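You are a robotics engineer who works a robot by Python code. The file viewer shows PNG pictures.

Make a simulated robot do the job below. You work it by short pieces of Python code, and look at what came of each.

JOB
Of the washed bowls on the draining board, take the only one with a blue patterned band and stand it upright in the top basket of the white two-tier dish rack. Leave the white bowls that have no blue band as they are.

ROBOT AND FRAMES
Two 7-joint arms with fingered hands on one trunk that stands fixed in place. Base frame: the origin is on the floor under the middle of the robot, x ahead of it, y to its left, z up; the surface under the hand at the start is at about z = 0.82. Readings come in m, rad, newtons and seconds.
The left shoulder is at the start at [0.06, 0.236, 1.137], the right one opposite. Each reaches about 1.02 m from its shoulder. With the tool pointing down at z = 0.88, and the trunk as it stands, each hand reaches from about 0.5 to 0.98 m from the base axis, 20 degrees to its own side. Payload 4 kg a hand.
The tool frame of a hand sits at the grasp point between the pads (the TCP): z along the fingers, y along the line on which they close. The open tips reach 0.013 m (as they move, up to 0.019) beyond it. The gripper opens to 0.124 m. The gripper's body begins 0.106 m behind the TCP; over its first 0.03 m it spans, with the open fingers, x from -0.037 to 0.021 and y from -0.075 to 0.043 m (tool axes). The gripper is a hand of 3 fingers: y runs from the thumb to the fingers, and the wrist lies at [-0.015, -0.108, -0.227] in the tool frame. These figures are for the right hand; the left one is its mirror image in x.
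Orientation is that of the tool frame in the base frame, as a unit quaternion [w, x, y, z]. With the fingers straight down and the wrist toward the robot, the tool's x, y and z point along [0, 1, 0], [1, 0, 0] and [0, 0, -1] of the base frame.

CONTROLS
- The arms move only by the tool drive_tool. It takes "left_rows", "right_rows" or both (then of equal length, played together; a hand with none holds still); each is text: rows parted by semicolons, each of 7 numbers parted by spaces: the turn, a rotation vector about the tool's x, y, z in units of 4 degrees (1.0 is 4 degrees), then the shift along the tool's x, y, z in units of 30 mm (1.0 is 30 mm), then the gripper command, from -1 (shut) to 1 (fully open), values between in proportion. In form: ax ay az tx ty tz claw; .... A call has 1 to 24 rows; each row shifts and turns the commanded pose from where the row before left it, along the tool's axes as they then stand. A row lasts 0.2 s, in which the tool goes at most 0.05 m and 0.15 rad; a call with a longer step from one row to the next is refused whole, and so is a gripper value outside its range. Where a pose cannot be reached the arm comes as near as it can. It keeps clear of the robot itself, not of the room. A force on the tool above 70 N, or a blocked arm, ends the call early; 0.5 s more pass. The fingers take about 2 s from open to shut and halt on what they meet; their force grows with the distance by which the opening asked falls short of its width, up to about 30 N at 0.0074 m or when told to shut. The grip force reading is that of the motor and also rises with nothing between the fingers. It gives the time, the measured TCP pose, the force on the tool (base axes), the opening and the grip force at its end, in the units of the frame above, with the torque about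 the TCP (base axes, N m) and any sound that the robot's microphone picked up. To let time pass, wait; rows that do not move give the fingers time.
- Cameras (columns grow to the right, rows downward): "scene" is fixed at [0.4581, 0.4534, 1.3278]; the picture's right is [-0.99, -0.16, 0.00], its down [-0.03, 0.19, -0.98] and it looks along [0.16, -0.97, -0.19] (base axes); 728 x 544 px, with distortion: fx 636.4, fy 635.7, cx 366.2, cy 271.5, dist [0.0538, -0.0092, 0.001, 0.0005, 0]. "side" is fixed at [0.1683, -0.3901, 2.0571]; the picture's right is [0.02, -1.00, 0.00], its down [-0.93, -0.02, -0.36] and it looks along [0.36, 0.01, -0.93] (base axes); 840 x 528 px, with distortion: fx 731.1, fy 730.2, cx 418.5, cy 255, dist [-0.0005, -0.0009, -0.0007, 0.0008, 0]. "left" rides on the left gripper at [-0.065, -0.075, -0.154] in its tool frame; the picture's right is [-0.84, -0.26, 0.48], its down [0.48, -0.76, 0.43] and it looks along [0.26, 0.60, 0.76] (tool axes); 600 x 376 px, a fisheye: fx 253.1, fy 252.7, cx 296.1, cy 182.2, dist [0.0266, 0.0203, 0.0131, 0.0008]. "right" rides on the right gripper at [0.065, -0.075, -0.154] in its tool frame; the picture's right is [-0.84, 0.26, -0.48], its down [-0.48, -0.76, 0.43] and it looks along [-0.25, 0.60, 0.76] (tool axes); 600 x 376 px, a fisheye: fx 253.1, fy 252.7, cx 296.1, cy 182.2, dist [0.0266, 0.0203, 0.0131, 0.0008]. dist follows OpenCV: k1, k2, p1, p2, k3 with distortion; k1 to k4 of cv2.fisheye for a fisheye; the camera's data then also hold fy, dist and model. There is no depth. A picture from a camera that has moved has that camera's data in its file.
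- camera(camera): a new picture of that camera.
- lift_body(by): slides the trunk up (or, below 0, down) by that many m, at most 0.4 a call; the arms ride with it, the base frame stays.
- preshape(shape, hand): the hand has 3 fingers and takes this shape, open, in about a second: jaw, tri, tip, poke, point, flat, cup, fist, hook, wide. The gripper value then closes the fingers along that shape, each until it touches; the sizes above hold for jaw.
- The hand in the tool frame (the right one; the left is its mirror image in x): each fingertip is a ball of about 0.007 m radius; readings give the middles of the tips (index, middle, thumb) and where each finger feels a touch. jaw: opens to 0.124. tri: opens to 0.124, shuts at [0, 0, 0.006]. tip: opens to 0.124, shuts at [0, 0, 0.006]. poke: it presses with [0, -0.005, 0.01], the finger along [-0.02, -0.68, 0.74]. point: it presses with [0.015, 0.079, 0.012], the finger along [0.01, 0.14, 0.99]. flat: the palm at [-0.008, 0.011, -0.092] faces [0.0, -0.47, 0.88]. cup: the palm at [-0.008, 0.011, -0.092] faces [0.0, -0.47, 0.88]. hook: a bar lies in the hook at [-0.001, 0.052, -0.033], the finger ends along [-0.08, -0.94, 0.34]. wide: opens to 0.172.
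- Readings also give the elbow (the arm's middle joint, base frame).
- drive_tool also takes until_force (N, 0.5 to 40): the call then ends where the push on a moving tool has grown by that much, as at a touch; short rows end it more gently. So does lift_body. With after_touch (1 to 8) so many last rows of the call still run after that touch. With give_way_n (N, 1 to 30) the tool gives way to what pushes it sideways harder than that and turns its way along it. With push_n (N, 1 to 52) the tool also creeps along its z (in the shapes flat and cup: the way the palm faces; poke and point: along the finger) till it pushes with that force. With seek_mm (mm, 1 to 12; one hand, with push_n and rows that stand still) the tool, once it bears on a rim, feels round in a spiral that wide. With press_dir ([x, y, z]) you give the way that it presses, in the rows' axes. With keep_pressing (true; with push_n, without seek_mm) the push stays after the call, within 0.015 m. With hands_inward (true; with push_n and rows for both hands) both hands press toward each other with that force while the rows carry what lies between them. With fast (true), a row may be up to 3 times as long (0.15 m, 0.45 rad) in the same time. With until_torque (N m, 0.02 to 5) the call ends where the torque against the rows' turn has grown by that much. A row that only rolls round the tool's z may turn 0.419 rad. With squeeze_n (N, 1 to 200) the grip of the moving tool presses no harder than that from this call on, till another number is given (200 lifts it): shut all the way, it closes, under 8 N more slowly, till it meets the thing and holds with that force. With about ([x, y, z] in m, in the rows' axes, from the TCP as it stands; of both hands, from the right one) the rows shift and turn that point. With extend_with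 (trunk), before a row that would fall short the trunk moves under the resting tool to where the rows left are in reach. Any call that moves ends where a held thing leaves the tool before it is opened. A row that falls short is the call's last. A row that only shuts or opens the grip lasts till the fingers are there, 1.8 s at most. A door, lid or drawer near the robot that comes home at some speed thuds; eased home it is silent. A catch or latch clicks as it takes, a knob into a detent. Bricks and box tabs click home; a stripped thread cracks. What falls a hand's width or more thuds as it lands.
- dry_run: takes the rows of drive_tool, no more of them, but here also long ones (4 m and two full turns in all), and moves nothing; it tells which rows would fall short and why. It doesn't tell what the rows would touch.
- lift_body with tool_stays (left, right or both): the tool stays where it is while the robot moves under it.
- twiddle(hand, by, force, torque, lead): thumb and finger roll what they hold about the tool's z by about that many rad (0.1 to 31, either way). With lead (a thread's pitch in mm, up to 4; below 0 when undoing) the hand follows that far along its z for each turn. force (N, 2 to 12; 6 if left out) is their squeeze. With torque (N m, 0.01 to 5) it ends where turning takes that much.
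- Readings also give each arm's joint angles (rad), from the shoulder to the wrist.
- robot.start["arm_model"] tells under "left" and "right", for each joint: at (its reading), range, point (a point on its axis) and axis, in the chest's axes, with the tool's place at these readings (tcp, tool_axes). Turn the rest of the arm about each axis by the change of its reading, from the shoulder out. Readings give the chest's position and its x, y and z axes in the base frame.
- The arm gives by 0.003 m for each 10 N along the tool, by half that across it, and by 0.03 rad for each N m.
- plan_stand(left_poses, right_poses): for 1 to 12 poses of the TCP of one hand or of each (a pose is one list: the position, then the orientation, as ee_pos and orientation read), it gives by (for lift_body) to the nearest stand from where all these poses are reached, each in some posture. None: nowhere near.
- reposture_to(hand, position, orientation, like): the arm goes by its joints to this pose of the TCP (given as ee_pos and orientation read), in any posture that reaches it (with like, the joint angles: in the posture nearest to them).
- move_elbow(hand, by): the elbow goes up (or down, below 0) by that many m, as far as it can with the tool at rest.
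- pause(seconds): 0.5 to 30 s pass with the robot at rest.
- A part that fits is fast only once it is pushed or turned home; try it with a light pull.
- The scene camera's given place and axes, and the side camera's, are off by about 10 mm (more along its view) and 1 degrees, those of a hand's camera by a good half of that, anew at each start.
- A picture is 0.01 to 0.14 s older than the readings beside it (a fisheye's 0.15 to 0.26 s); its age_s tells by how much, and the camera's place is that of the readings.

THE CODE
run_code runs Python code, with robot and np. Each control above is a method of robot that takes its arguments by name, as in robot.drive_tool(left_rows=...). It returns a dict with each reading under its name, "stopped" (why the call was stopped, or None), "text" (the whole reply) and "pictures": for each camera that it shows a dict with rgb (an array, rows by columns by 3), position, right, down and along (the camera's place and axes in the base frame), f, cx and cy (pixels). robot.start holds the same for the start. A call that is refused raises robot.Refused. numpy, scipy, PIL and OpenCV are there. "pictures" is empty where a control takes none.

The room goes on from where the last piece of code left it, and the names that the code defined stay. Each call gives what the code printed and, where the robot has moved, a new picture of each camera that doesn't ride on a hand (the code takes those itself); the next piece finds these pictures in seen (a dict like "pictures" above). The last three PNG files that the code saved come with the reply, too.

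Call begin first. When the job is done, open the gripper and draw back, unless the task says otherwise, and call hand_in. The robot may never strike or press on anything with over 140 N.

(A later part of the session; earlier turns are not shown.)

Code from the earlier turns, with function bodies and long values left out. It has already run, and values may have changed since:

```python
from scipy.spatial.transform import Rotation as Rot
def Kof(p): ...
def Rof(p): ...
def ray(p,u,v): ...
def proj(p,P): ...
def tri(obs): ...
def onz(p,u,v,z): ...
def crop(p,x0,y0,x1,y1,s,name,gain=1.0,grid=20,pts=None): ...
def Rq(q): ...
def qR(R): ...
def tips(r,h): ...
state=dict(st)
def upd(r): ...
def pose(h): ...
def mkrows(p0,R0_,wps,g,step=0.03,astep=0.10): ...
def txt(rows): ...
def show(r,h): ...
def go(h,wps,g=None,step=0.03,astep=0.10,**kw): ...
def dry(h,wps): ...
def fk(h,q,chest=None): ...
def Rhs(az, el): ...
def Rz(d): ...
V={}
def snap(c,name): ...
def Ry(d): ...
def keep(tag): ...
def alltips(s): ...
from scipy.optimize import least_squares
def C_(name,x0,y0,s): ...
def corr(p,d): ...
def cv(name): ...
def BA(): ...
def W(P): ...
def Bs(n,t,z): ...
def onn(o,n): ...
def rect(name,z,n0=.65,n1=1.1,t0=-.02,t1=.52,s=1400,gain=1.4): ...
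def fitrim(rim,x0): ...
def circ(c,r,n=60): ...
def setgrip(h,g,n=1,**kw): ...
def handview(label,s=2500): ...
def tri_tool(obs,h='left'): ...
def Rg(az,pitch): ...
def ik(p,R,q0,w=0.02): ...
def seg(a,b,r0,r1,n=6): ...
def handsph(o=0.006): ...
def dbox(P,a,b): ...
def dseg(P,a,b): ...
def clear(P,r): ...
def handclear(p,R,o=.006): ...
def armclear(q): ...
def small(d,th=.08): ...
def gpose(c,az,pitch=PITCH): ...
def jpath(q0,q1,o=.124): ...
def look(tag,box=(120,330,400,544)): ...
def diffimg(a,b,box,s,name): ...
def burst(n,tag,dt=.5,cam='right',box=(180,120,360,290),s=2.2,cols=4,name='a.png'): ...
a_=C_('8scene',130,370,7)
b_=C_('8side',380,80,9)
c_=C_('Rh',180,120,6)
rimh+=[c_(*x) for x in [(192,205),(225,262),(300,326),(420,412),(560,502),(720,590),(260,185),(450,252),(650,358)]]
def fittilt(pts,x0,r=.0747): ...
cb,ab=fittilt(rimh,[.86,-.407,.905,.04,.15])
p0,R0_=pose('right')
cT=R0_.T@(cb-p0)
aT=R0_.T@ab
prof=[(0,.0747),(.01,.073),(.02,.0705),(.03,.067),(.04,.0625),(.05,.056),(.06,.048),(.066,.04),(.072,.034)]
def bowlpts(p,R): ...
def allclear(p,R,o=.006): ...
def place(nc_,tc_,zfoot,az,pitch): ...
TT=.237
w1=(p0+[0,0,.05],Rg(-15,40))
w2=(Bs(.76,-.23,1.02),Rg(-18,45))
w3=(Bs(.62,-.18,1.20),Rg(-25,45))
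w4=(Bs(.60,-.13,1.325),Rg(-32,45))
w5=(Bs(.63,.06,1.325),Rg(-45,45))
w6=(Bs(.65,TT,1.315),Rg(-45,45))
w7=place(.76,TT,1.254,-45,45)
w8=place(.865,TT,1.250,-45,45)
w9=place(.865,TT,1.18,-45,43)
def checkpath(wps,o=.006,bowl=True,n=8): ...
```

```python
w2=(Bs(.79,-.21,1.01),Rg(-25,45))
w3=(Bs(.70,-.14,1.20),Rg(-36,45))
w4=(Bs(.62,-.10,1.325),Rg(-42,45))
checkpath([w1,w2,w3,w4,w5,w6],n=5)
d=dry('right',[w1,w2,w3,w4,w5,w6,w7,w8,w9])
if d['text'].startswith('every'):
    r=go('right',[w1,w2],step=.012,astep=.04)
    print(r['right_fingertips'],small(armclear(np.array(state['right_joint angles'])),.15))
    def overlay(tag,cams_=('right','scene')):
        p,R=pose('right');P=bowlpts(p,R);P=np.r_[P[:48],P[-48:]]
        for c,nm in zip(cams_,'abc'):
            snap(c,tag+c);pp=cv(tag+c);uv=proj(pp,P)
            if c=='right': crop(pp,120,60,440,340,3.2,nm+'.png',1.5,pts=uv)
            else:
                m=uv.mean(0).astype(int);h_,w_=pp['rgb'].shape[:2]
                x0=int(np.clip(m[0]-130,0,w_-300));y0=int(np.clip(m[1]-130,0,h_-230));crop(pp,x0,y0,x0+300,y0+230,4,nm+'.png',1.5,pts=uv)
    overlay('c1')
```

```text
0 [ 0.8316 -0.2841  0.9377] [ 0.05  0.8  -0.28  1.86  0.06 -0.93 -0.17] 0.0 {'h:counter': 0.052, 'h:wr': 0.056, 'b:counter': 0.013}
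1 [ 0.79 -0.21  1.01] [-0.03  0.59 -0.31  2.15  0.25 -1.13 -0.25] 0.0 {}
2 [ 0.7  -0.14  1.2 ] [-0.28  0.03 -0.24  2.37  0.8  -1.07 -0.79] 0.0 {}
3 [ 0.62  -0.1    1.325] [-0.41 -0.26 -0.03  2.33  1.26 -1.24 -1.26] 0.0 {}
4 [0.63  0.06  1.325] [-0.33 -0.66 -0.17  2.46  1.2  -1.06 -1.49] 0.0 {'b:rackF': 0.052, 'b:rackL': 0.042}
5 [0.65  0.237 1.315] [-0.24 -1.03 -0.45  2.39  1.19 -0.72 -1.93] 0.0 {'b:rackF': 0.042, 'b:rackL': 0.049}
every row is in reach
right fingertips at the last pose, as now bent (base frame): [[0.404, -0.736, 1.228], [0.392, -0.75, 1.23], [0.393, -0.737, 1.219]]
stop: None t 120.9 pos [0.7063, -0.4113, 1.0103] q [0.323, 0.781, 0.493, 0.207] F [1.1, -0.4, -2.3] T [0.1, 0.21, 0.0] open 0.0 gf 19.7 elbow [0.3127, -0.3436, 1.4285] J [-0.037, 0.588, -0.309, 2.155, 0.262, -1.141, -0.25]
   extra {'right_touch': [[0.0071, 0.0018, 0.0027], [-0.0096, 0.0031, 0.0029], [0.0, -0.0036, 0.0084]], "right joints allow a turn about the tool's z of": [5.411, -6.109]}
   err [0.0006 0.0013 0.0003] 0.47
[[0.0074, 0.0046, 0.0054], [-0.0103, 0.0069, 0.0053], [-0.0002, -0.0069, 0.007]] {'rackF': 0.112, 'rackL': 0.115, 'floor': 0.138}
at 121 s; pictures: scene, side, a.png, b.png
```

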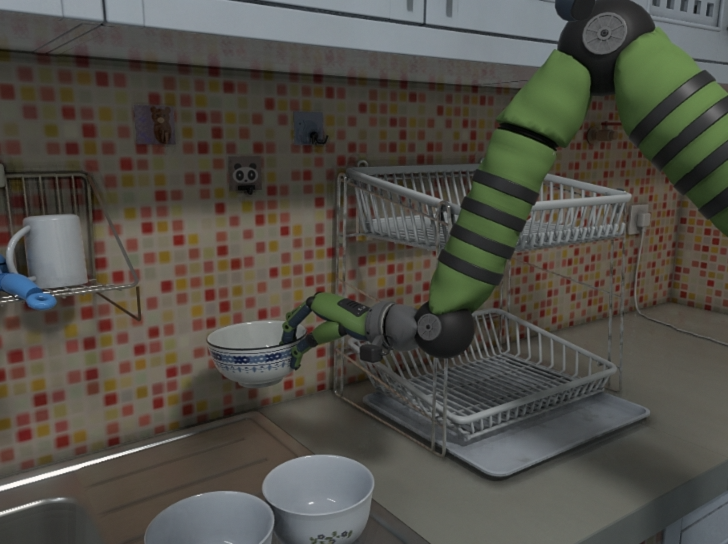

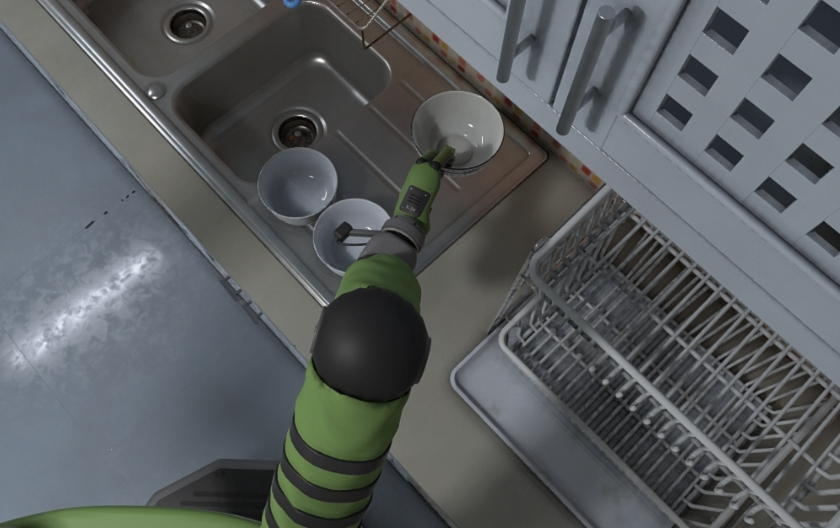

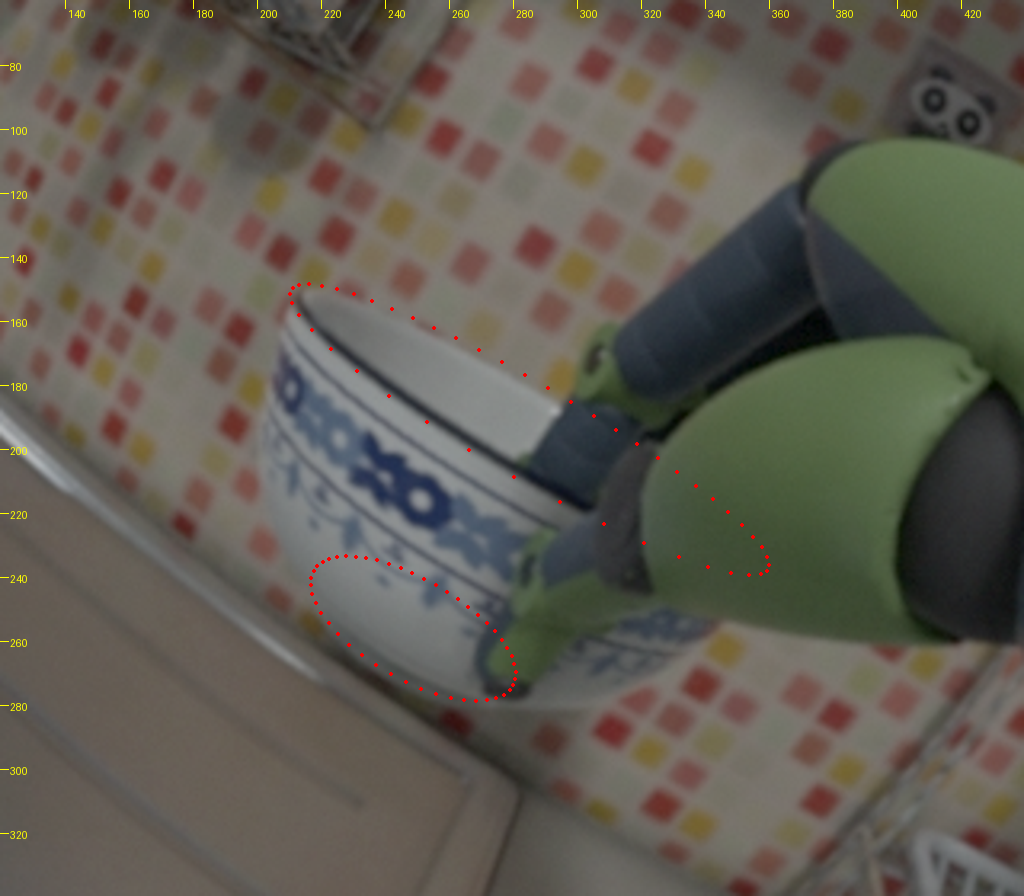

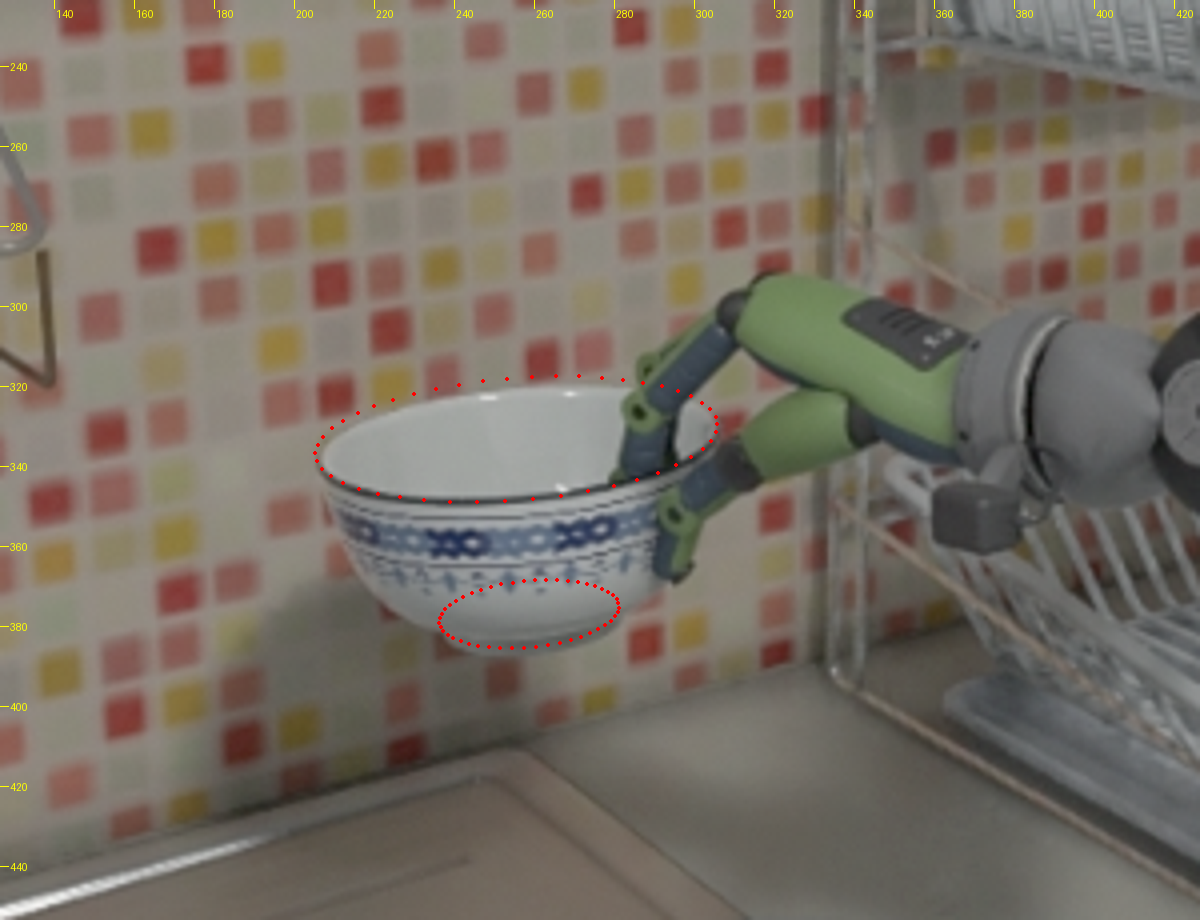

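```python
prof[-1]=(.075,.034)
d=dry('right',[w3,w4])
if d['text'].startswith('every'):
    r=go('right',[w3,w4],step=.018,astep=.04)
    print(r['right_fingertips'],small(armclear(np.array(state['right_joint angles'])),.15))
    overlay('c2')
```

```text
every row is in reach
right fingertips at the last pose, as now bent (base frame): [[0.516, -0.37, 1.325], [0.505, -0.383, 1.326], [0.505, -0.372, 1.315]]
stop: None t 128.3 pos [0.5051, -0.37, 1.3231] q [0.351, 0.843, 0.377, 0.155] F [0.2, -0.4, -2.7] T [0.13, 0.21, -0.01] open 0.0 gf 19.8 elbow [-0.0032, -0.4005, 1.4955] J [-0.461, -0.269, -0.065, 2.34, 1.246, -1.248, -1.26]
   extra {'right_touch': [[0.0067, 0.0023, 0.0028], [-0.0096, 0.0041, 0.0026], [-0.0003, -0.0033, 0.0085]], "right joints allow a turn about the tool's z of": [5.585, -1.222]}
   err [-0.0027 -0.0005 -0.0019] 0.25
[[0.0074, 0.0046, 0.0054], [-0.0104, 0.0068, 0.0051], [-0.0002, -0.0069, 0.007]] {}
at 129 s; pictures: scene, side, a.png, b.png
```

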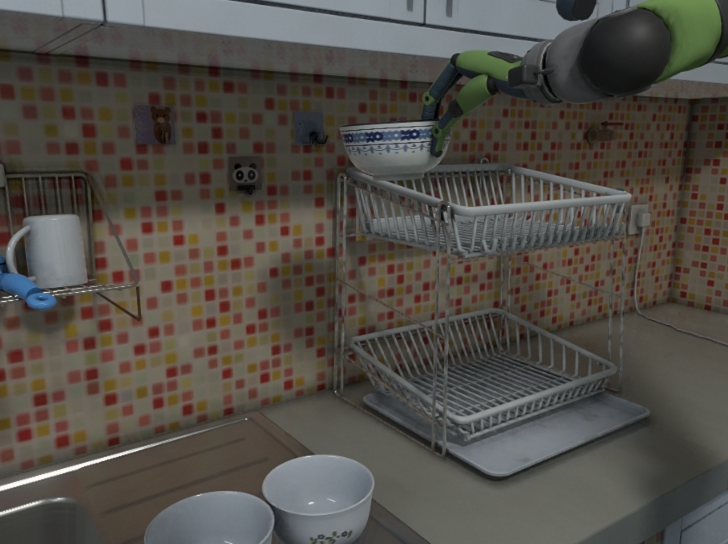

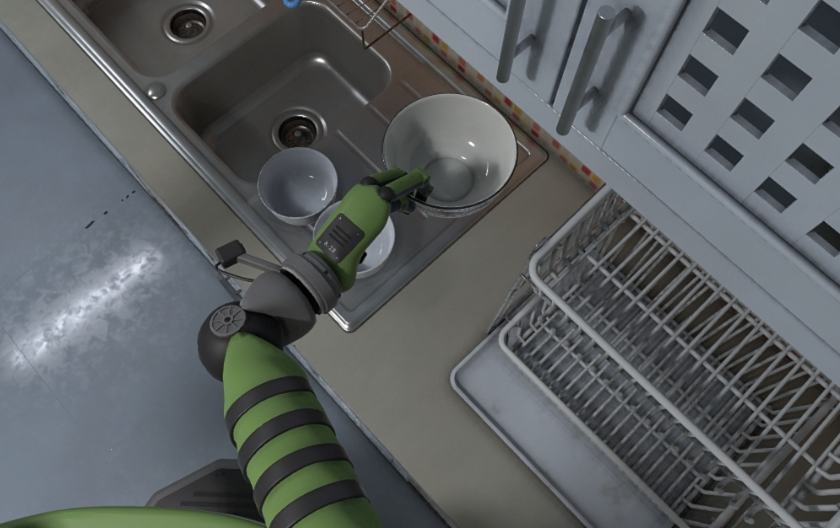

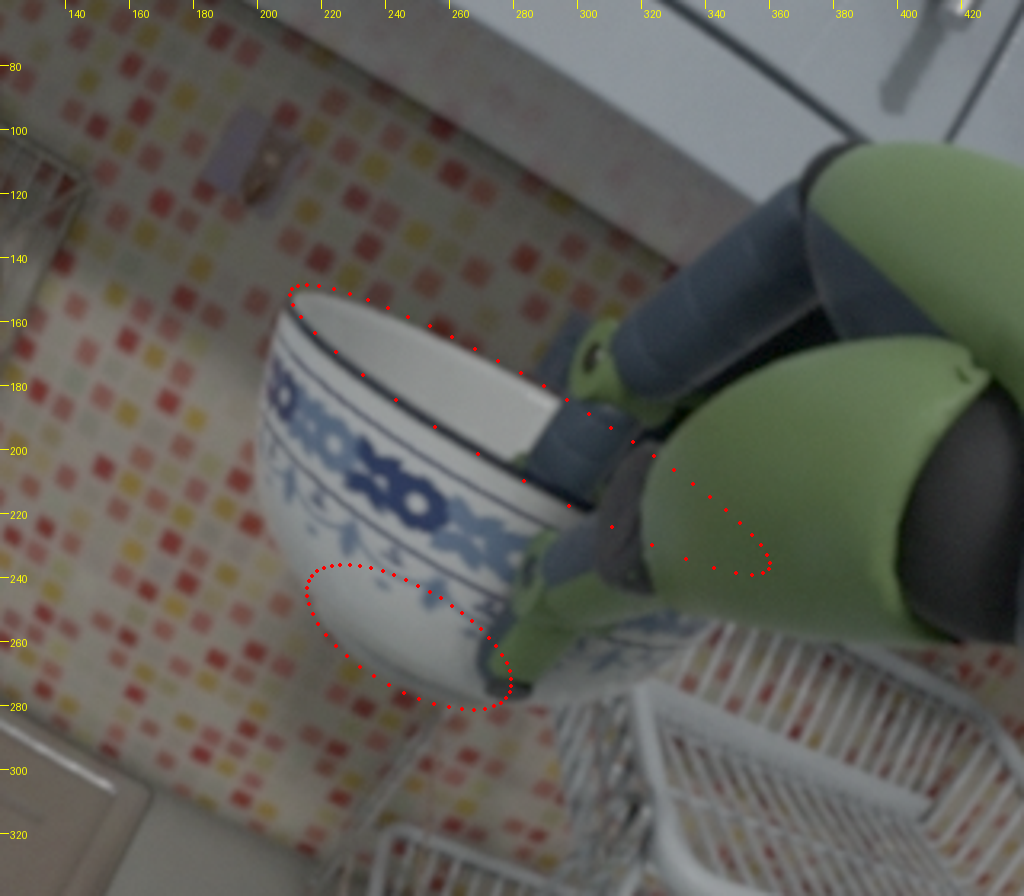

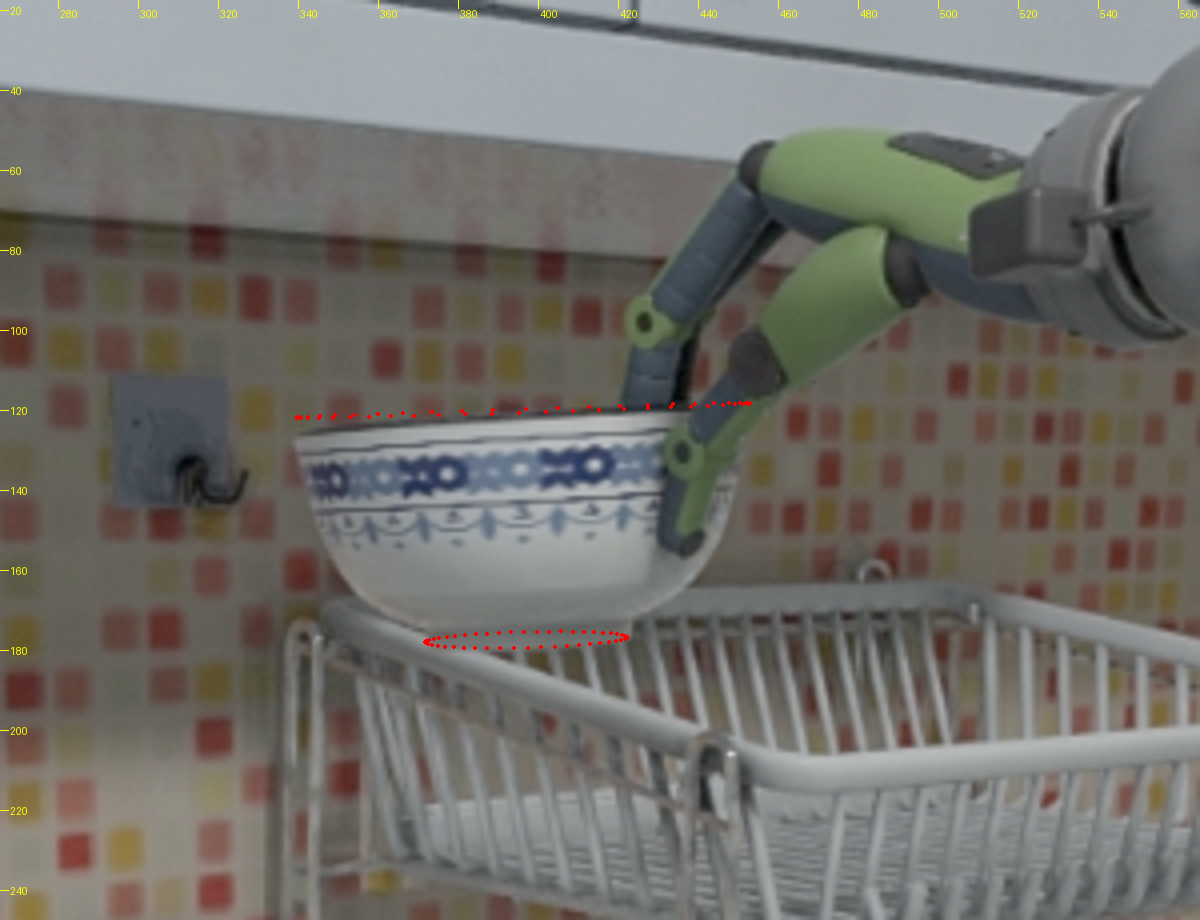

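```python
w7=place(.76,TT,1.252,-45,45)
w8=place(.865,TT,1.245,-45,45)
d=dry('right',[w5,w6,w7,w8,w9])
if d['text'].startswith('every'):
    r=go('right',[w5,w6],step=.018,astep=.04)
    print(r['right_fingertips'],small(armclear(np.array(state['right_joint angles'])),.15),allclear(*pose('right')))
    overlay('c3')
```

```text
every row is in reach
right fingertips at the last pose, as now bent (base frame): [[0.407, -0.738, 1.231], [0.396, -0.751, 1.232], [0.396, -0.739, 1.221]]
stop: None t 135.8 pos [0.2916, -0.6304, 1.3161] q [0.352, 0.853, 0.355, 0.149] F [0.3, 0.7, -3.7] T [0.12, 0.11, 0.01] open 0.0 gf 19.6 elbow [-0.2475, -0.4174, 1.3204] J [-0.281, -1.033, -0.457, 2.379, 1.196, -0.745, -1.939]
   extra {'right_touch': [[0.0079, 0.0024, 0.0029], [-0.0103, 0.0025, 0.002], [0.0002, -0.0029, 0.0078]], "right joints allow a turn about the tool's z of": [6.283, -0.349]}
   err [ 0.0018 -0.0022  0.0011] 0.39
[[0.0081, 0.0049, 0.0046], [-0.0104, 0.0068, 0.0051], [-0.0002, -0.0069, 0.007]] {} ('hand', {}, 'bowl', {'rackF': 0.04})
at 136 s; pictures: scene, side, a.png, b.png
```

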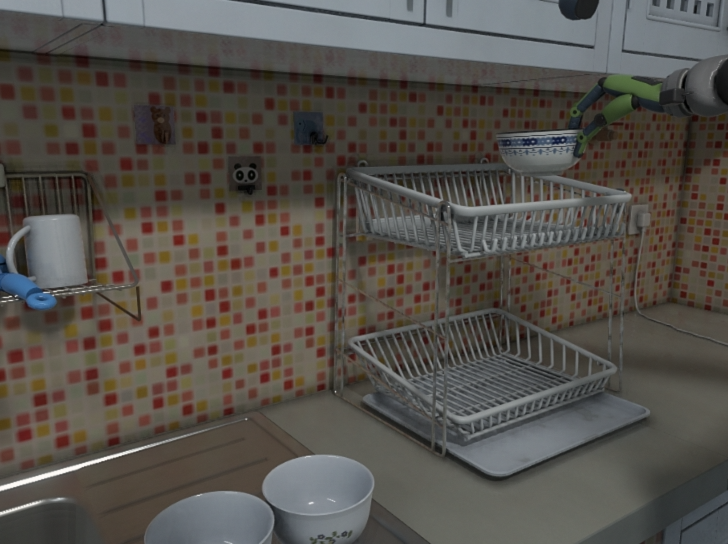

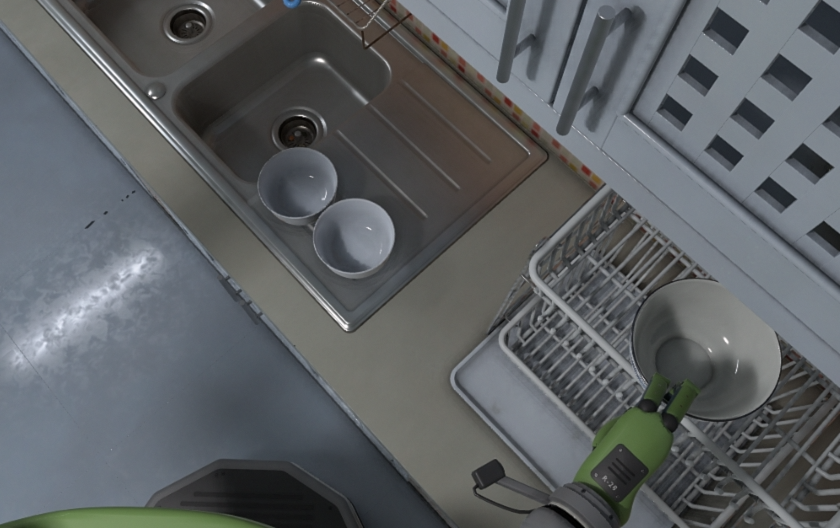

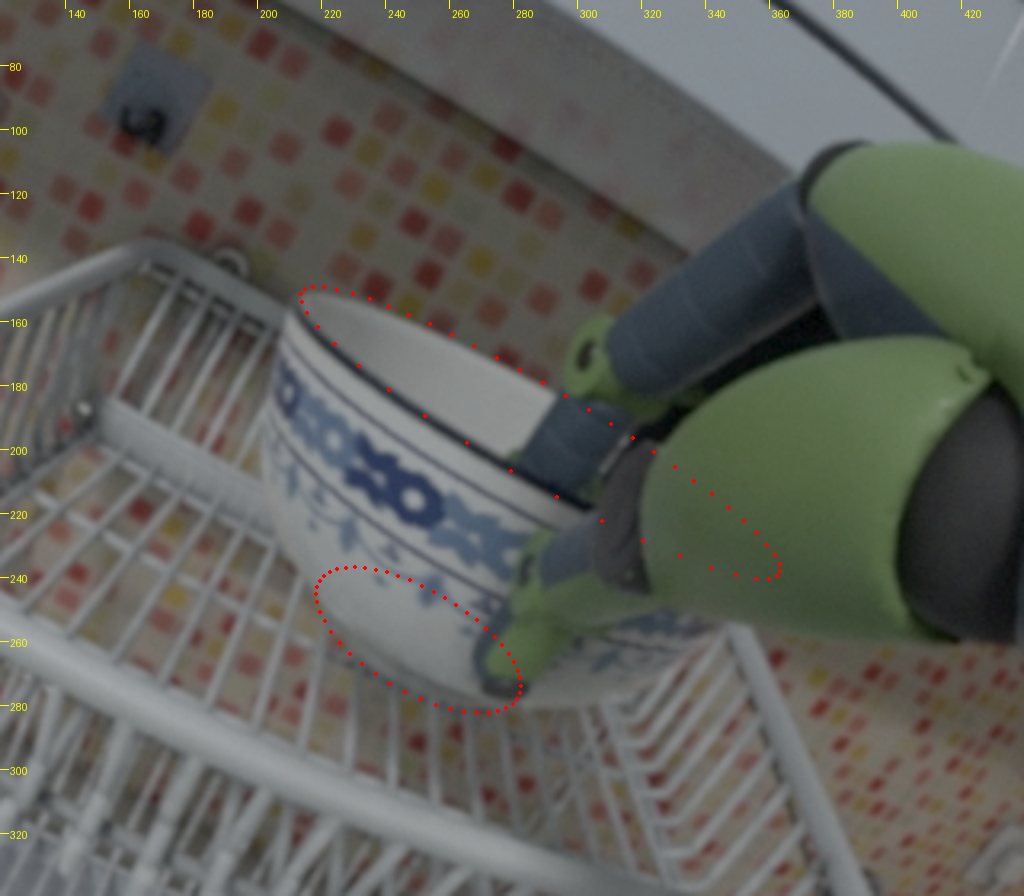

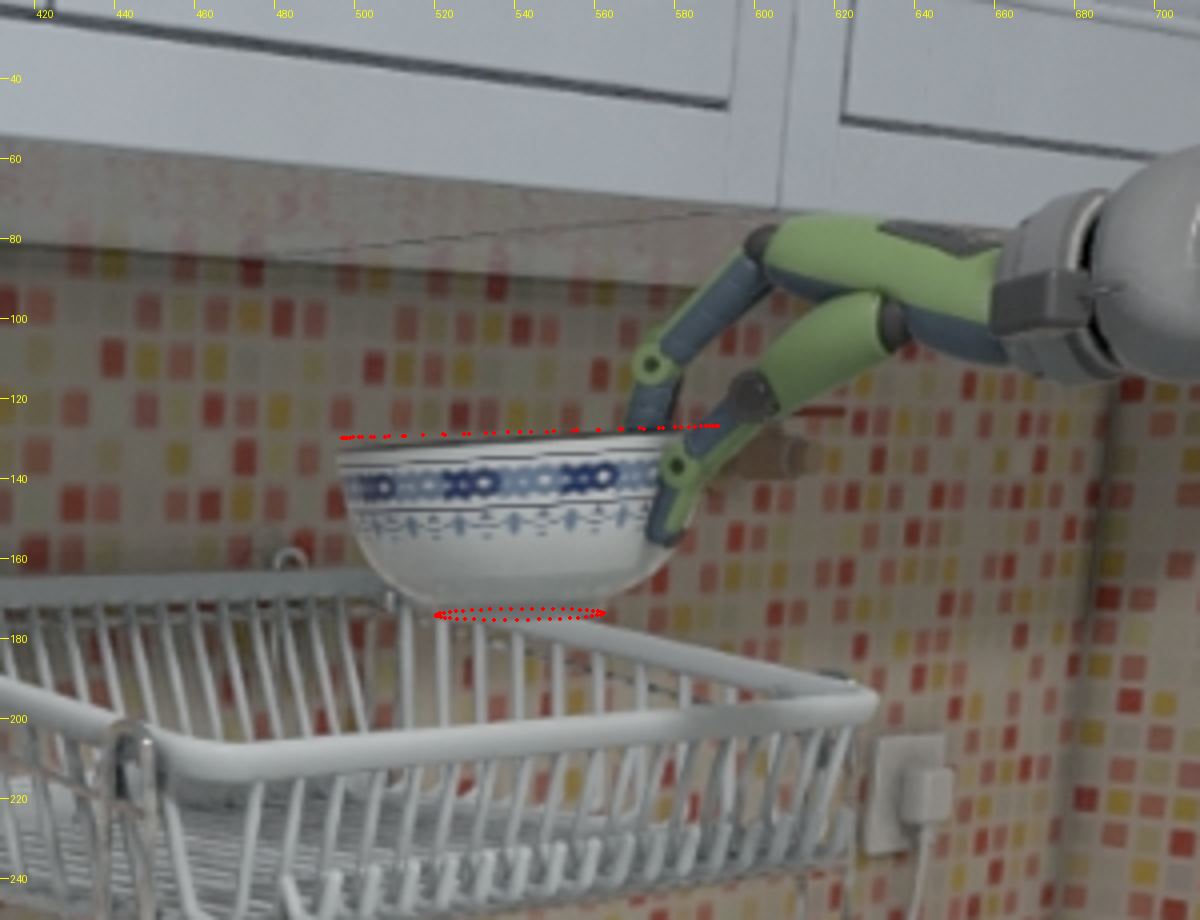

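```python
w8=place(.865,TT,1.225,-45,45)
w9=place(.865,TT,1.178,-45,44)
checkpath([w7,w8,w9],n=5)
r=go('right',[w7,w8,w9],step=.012,astep=.04,until_force=5)
print(r['right_fingertips'],small(armclear(np.array(state['right_joint angles'])),.15),allclear(*pose('right')))
overlay('c4')
```

```text
0 [0.6951 0.2393 1.3021] [-0.38 -0.98 -0.59  2.33  1.05 -0.74 -1.87] 0.0 {'h:rackF': 0.056, 'b:rackF': 0.033}
1 [0.8001 0.2393 1.2751] [-0.65 -0.87 -0.9   2.14  0.83 -0.72 -1.78] 0.0 {'h:cab': 0.046, 'h:rackF': 0.052, 'b:rackF': 0.047}
2 [0.8009 0.2393 1.2296] [-0.7  -0.92 -0.99  2.19  0.71 -0.75 -1.73] 0.0 {'h:rackF': 0.04, 'h:floor': 0.054, 'b:floor': 0.022}
stop: None t 147.5 pos [0.3948, -0.7365, 1.2314] q [0.347, 0.857, 0.352, 0.143] F [0.7, 0.5, -3.3] T [0.13, 0.14, -0.01] open 0.0007 gf 20.5 elbow [-0.1494, -0.5255, 1.3085] J [-0.682, -0.906, -0.981, 2.199, 0.71, -0.749, -1.7]
   extra {'right_touch': [[0.0086, 0.003, 0.0038], [-0.0093, 0.003, 0.002], [0.0001, -0.003, 0.0086]], "right joints allow a turn about the tool's z of": [5.585, -3.84]}
   err [0.0002 0.0004 0.0018] 0.34
[[0.008, 0.0059, 0.0056], [-0.0103, 0.0064, 0.0058], [0.0004, -0.0071, 0.0078]] {'rackF': 0.098} ('hand', {'rackF': 0.041, 'floor': 0.056}, 'bowl', {'floor': 0.024})
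at 148 s; pictures: scene, side, a.png, b.png
```

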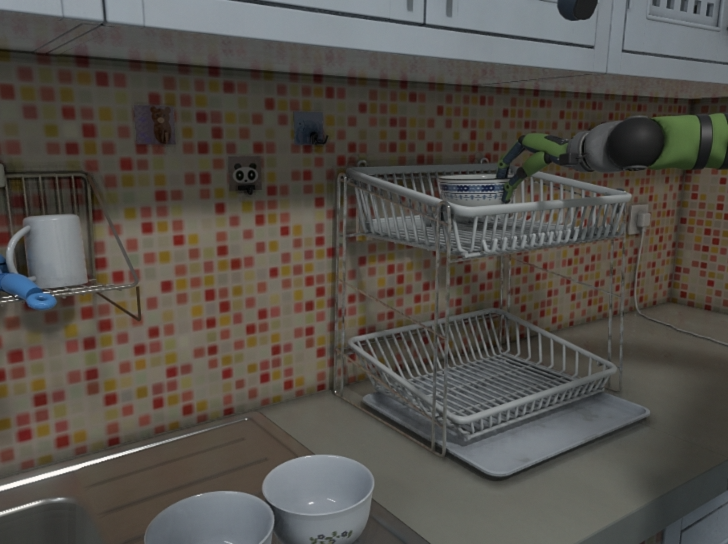

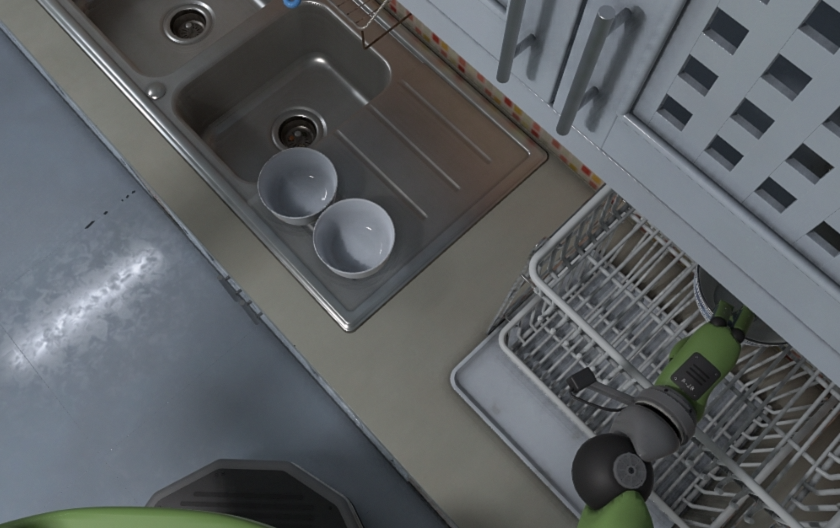

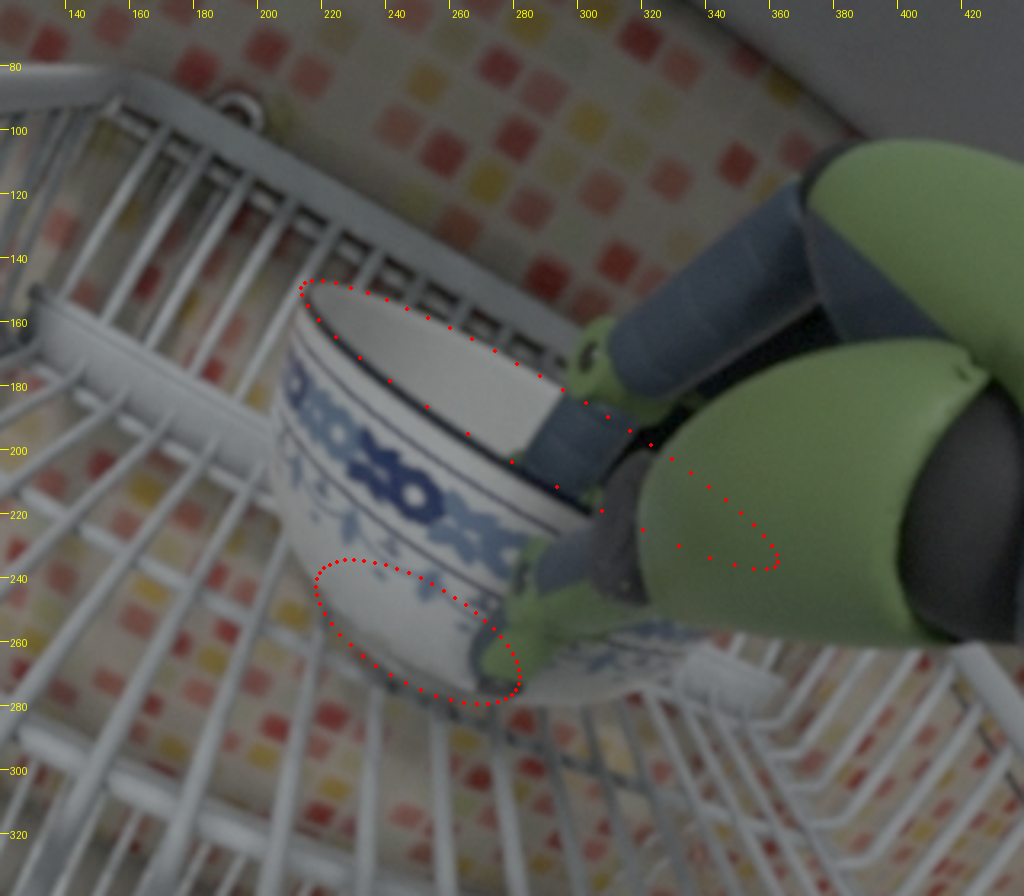

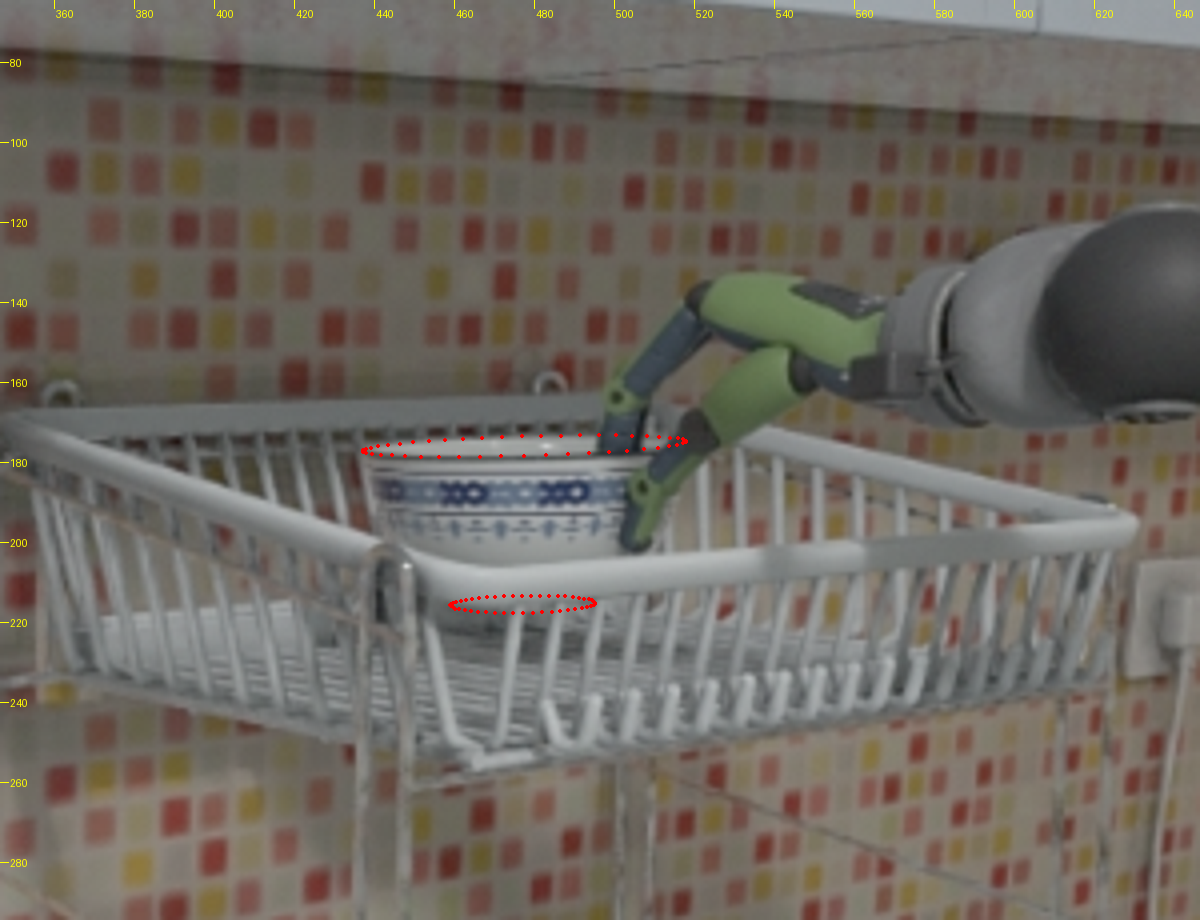

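```python
p1,R1=pose('right');RP=Rg(-45,44)
r=go('right',[(p1-[0,0,.030],RP)],step=.0015,until_force=2.5)
r=upd(robot.pause(seconds=1.0));show(r,'right');print(allclear(*pose('right')))
overlay('c5')
```

```text
stop: None t 155.3 pos [0.3944, -0.7358, 1.1999] q [0.347, 0.855, 0.357, 0.143] F [-1.1, -0.2, -2.4] T [0.07, 0.1, 0.01] open 0.0 gf 19.7 elbow [-0.1537, -0.5372, 1.2881] J [-0.716, -0.956, -1.044, 2.238, 0.616, -0.766, -1.674]
   extra {'right_touch': [[0.0093, 0.0026, 0.0045], [-0.0086, 0.0029, 0.003], [0.001, -0.002, 0.0089]], "right joints allow a turn about the tool's z of": [5.585, -3.84]}
   err [-0.0004  0.0007 -0.0015] 0.33
stop: None t 156.3 pos [0.3945, -0.7358, 1.1999] q [0.347, 0.855, 0.357, 0.143] F [1.2, 0.2, -0.9] T [0.08, 0.1, 0.02] open 0.0 gf 20.5 elbow [-0.1537, -0.5372, 1.2881] J [-0.716, -0.956, -1.044, 2.238, 0.616, -0.768, -1.674]
   extra {'left_mean force': [-0.02, 0.17, 0.02], 'right_mean force': [0.28, 0.03, -1.82], 'right_touch': [[0.0095, 0.0015, 0.0035], [-0.0099, 0.0032, 0.0032], [-0.0005, -0.0015, 0.0089]]}
('hand', {'rackF': 0.013, 'floor': 0.024}, 'bowl', {'floor': -0.008})
at 157 s; pictures: scene, side, a.png, b.png
```

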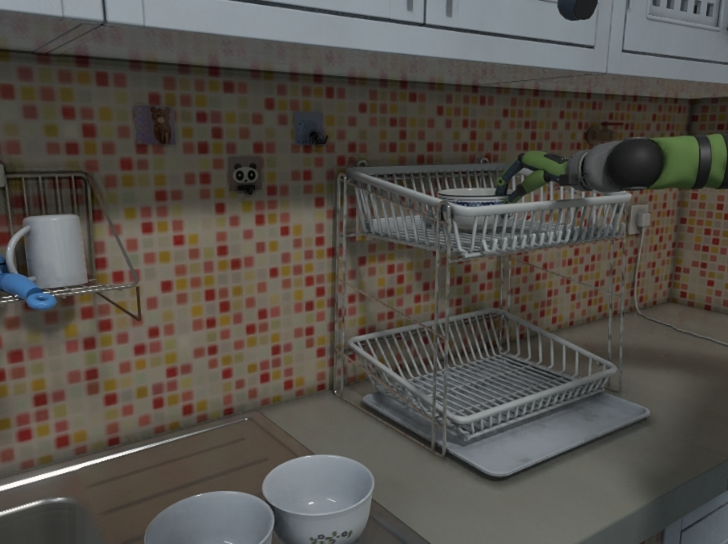

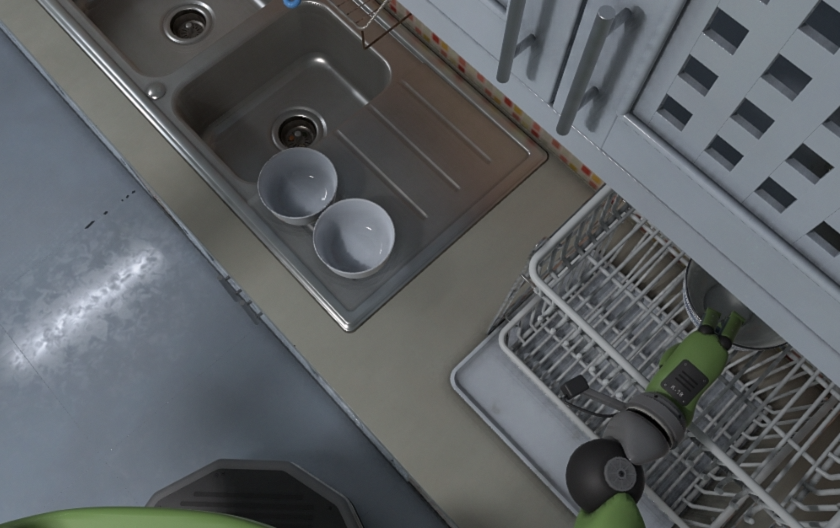

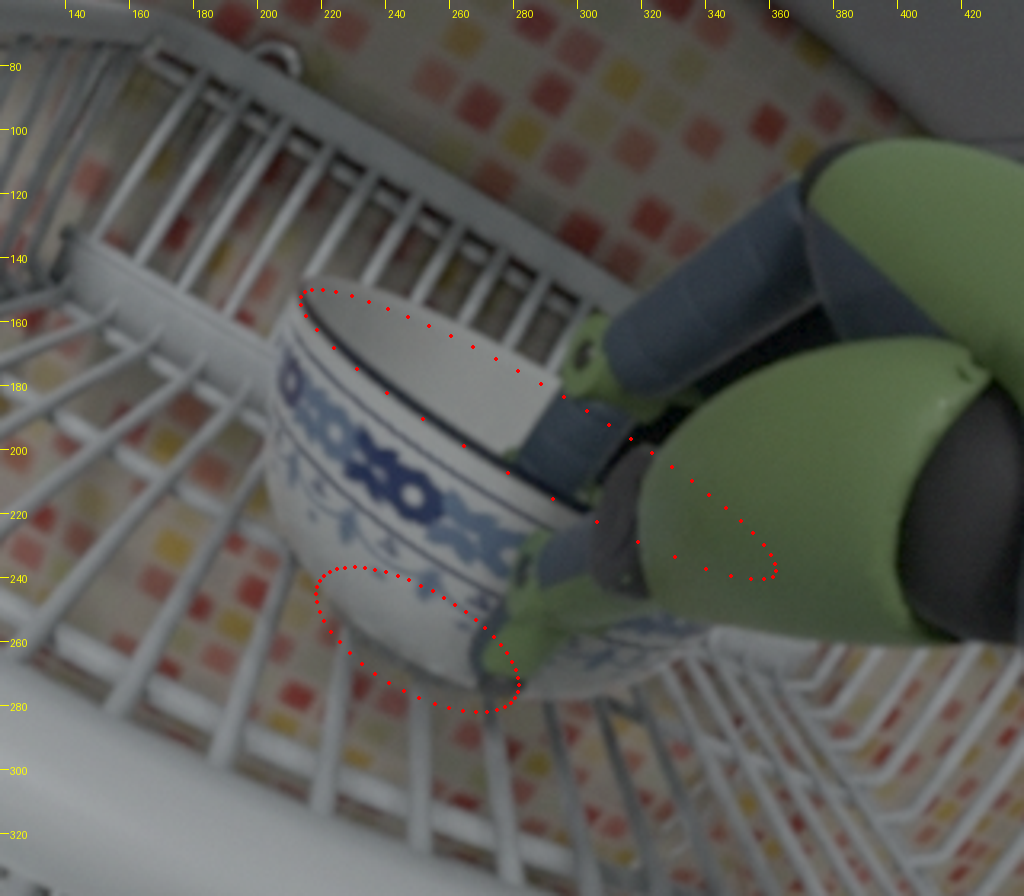

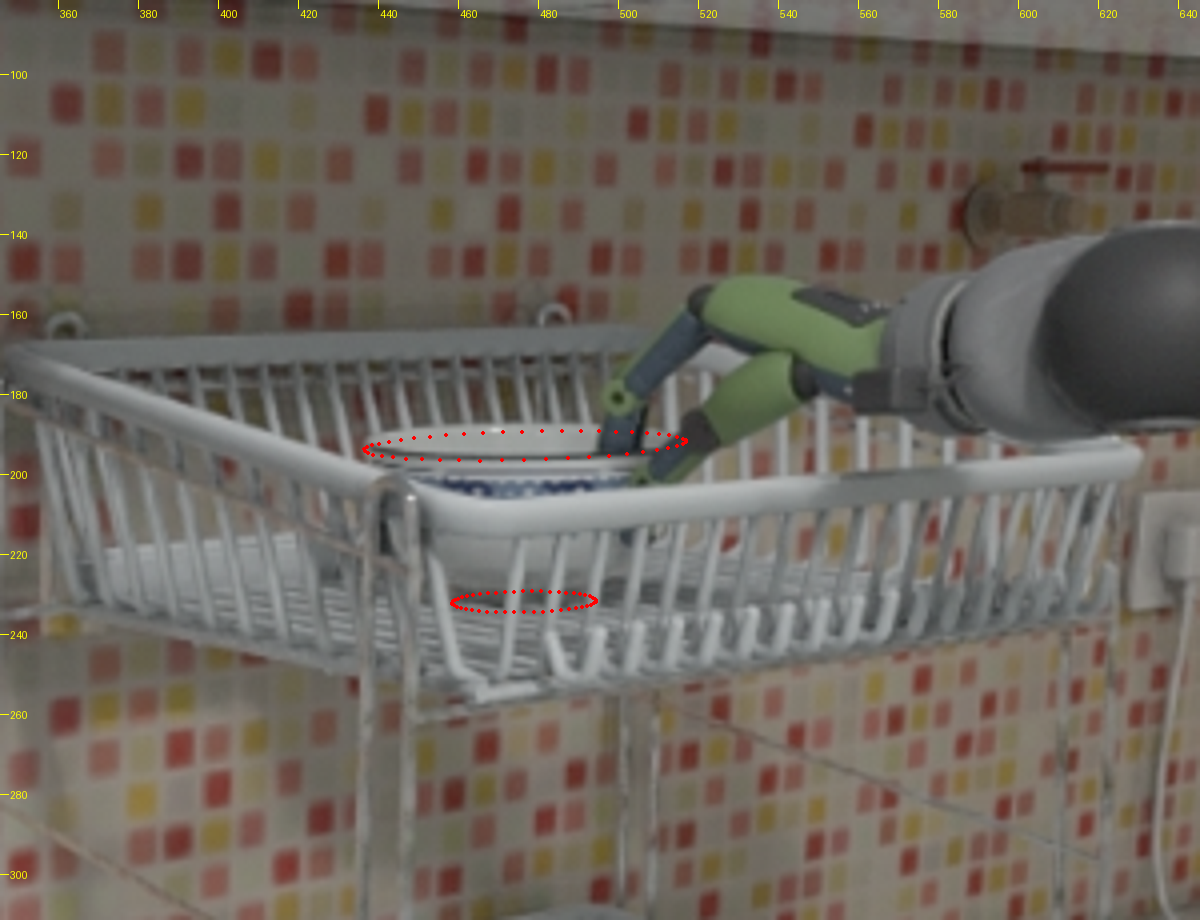

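```python
p1,R1=pose('right')
r=go('right',[(p1-[0,0,.002],R1)],step=.001,until_force=3)
r=upd(robot.pause(seconds=1.0));show(r,'right')
r=setgrip('right',-1,3,squeeze_n=8)
r=setgrip('right',-0.8,3)
r=setgrip('right',-0.45,3)
print(allclear(*pose('right'),.035))
overlay('c6')
```

```text
stop: stopped in row 3 (right hand): the force on the tool changed by as much as was asked; the commanded pose now lies on the row's line, as far along as the tool got t 160.5 pos [0.3931, -0.7358, 1.1997] q [0.345, 0.856, 0.357, 0.143] F [-0.7, -0.4, -0.6] T [0.1, 0.05, 0.0] open 0.0 gf 19.7 elbow [-0.1537, -0.5372, 1.2881] J [-0.714, -0.955, -1.045, 2.238, 0.618, -0.766, -1.672]
   extra {'right_touch': [[0.0085, 0.003, 0.0041], [-0.0092, 0.0035, 0.0044], [0.0014, -0.0025, 0.0093]], "right joints allow a turn about the tool's z of": [5.585, -3.84], 'stopped in row 3 (right hand)': "the force on the tool changed by as much as was asked; the commanded pose now lies on the row's line, as far along as the tool got"}
   err [-0.0014  0.      0.0018] 0.26
stop: None t 161.5 pos [0.3931, -0.7358, 1.1997] q [0.345, 0.856, 0.357, 0.143] F [-0.7, 0.5, -0.6] T [0.09, 0.03, 0.01] open 0.0 gf 19.8 elbow [-0.1537, -0.5372, 1.2881] J [-0.714, -0.955, -1.045, 2.238, 0.618, -0.766, -1.672]
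   extra {'left_mean force': [0.06, -0.04, -0.25], 'right_mean force': [-0.6, 0.01, -0.41], 'right_touch': [[0.0087, 0.0026, 0.0041], [-0.0091, 0.0029, 0.004], [0.0012, -0.0018, 0.0088]]}
-1 open 0.0 gf 8.6 tips [[0.0094, 0.0057, 0.0048], [-0.0086, 0.0069, 0.0048], [0.0013, -0.0061, 0.0069]] F [0.6, -0.3, 0.8] None {'left_mean force': [-0.13, -0.13, -0.06], 'right_mean force': [0.61, -0.2, 0.11], 'right_touch': [[0.0087, 0.0033, 0.003], [-0.0108, 0.0028, 0.0024], [0.0012, -0.0019, 0.0071]]}
-0.8 open 0.0119 gf 0.0 tips [[0.0077, 0.012, 0.0053], [-0.0089, 0.014, 0.0053], [-0.0001, -0.0144, 0.0073]] F [0.2, 0.5, -0.3] None {'left_mean force': [-0.02, -0.03, 0.1], 'right_mean force': [0.62, -0.32, 0.18]}
-0.45 open 0.0327 gf 0.1 tips [[0.0081, 0.0241, 0.0045], [-0.0096, 0.0235, 0.0051], [-0.0003, -0.0254, 0.0068]] F [0.3, 0.0, -0.4] None {'left_mean force': [-0.29, 0.05, -0.28], 'right_mean force': [0.0, -0.02, 0.01]}
('hand', {'rackF': 0.013, 'floor': 0.014}, 'bowl', {'floor': -0.008})
at 166 s; pictures: scene, side, a.png, b.png
```

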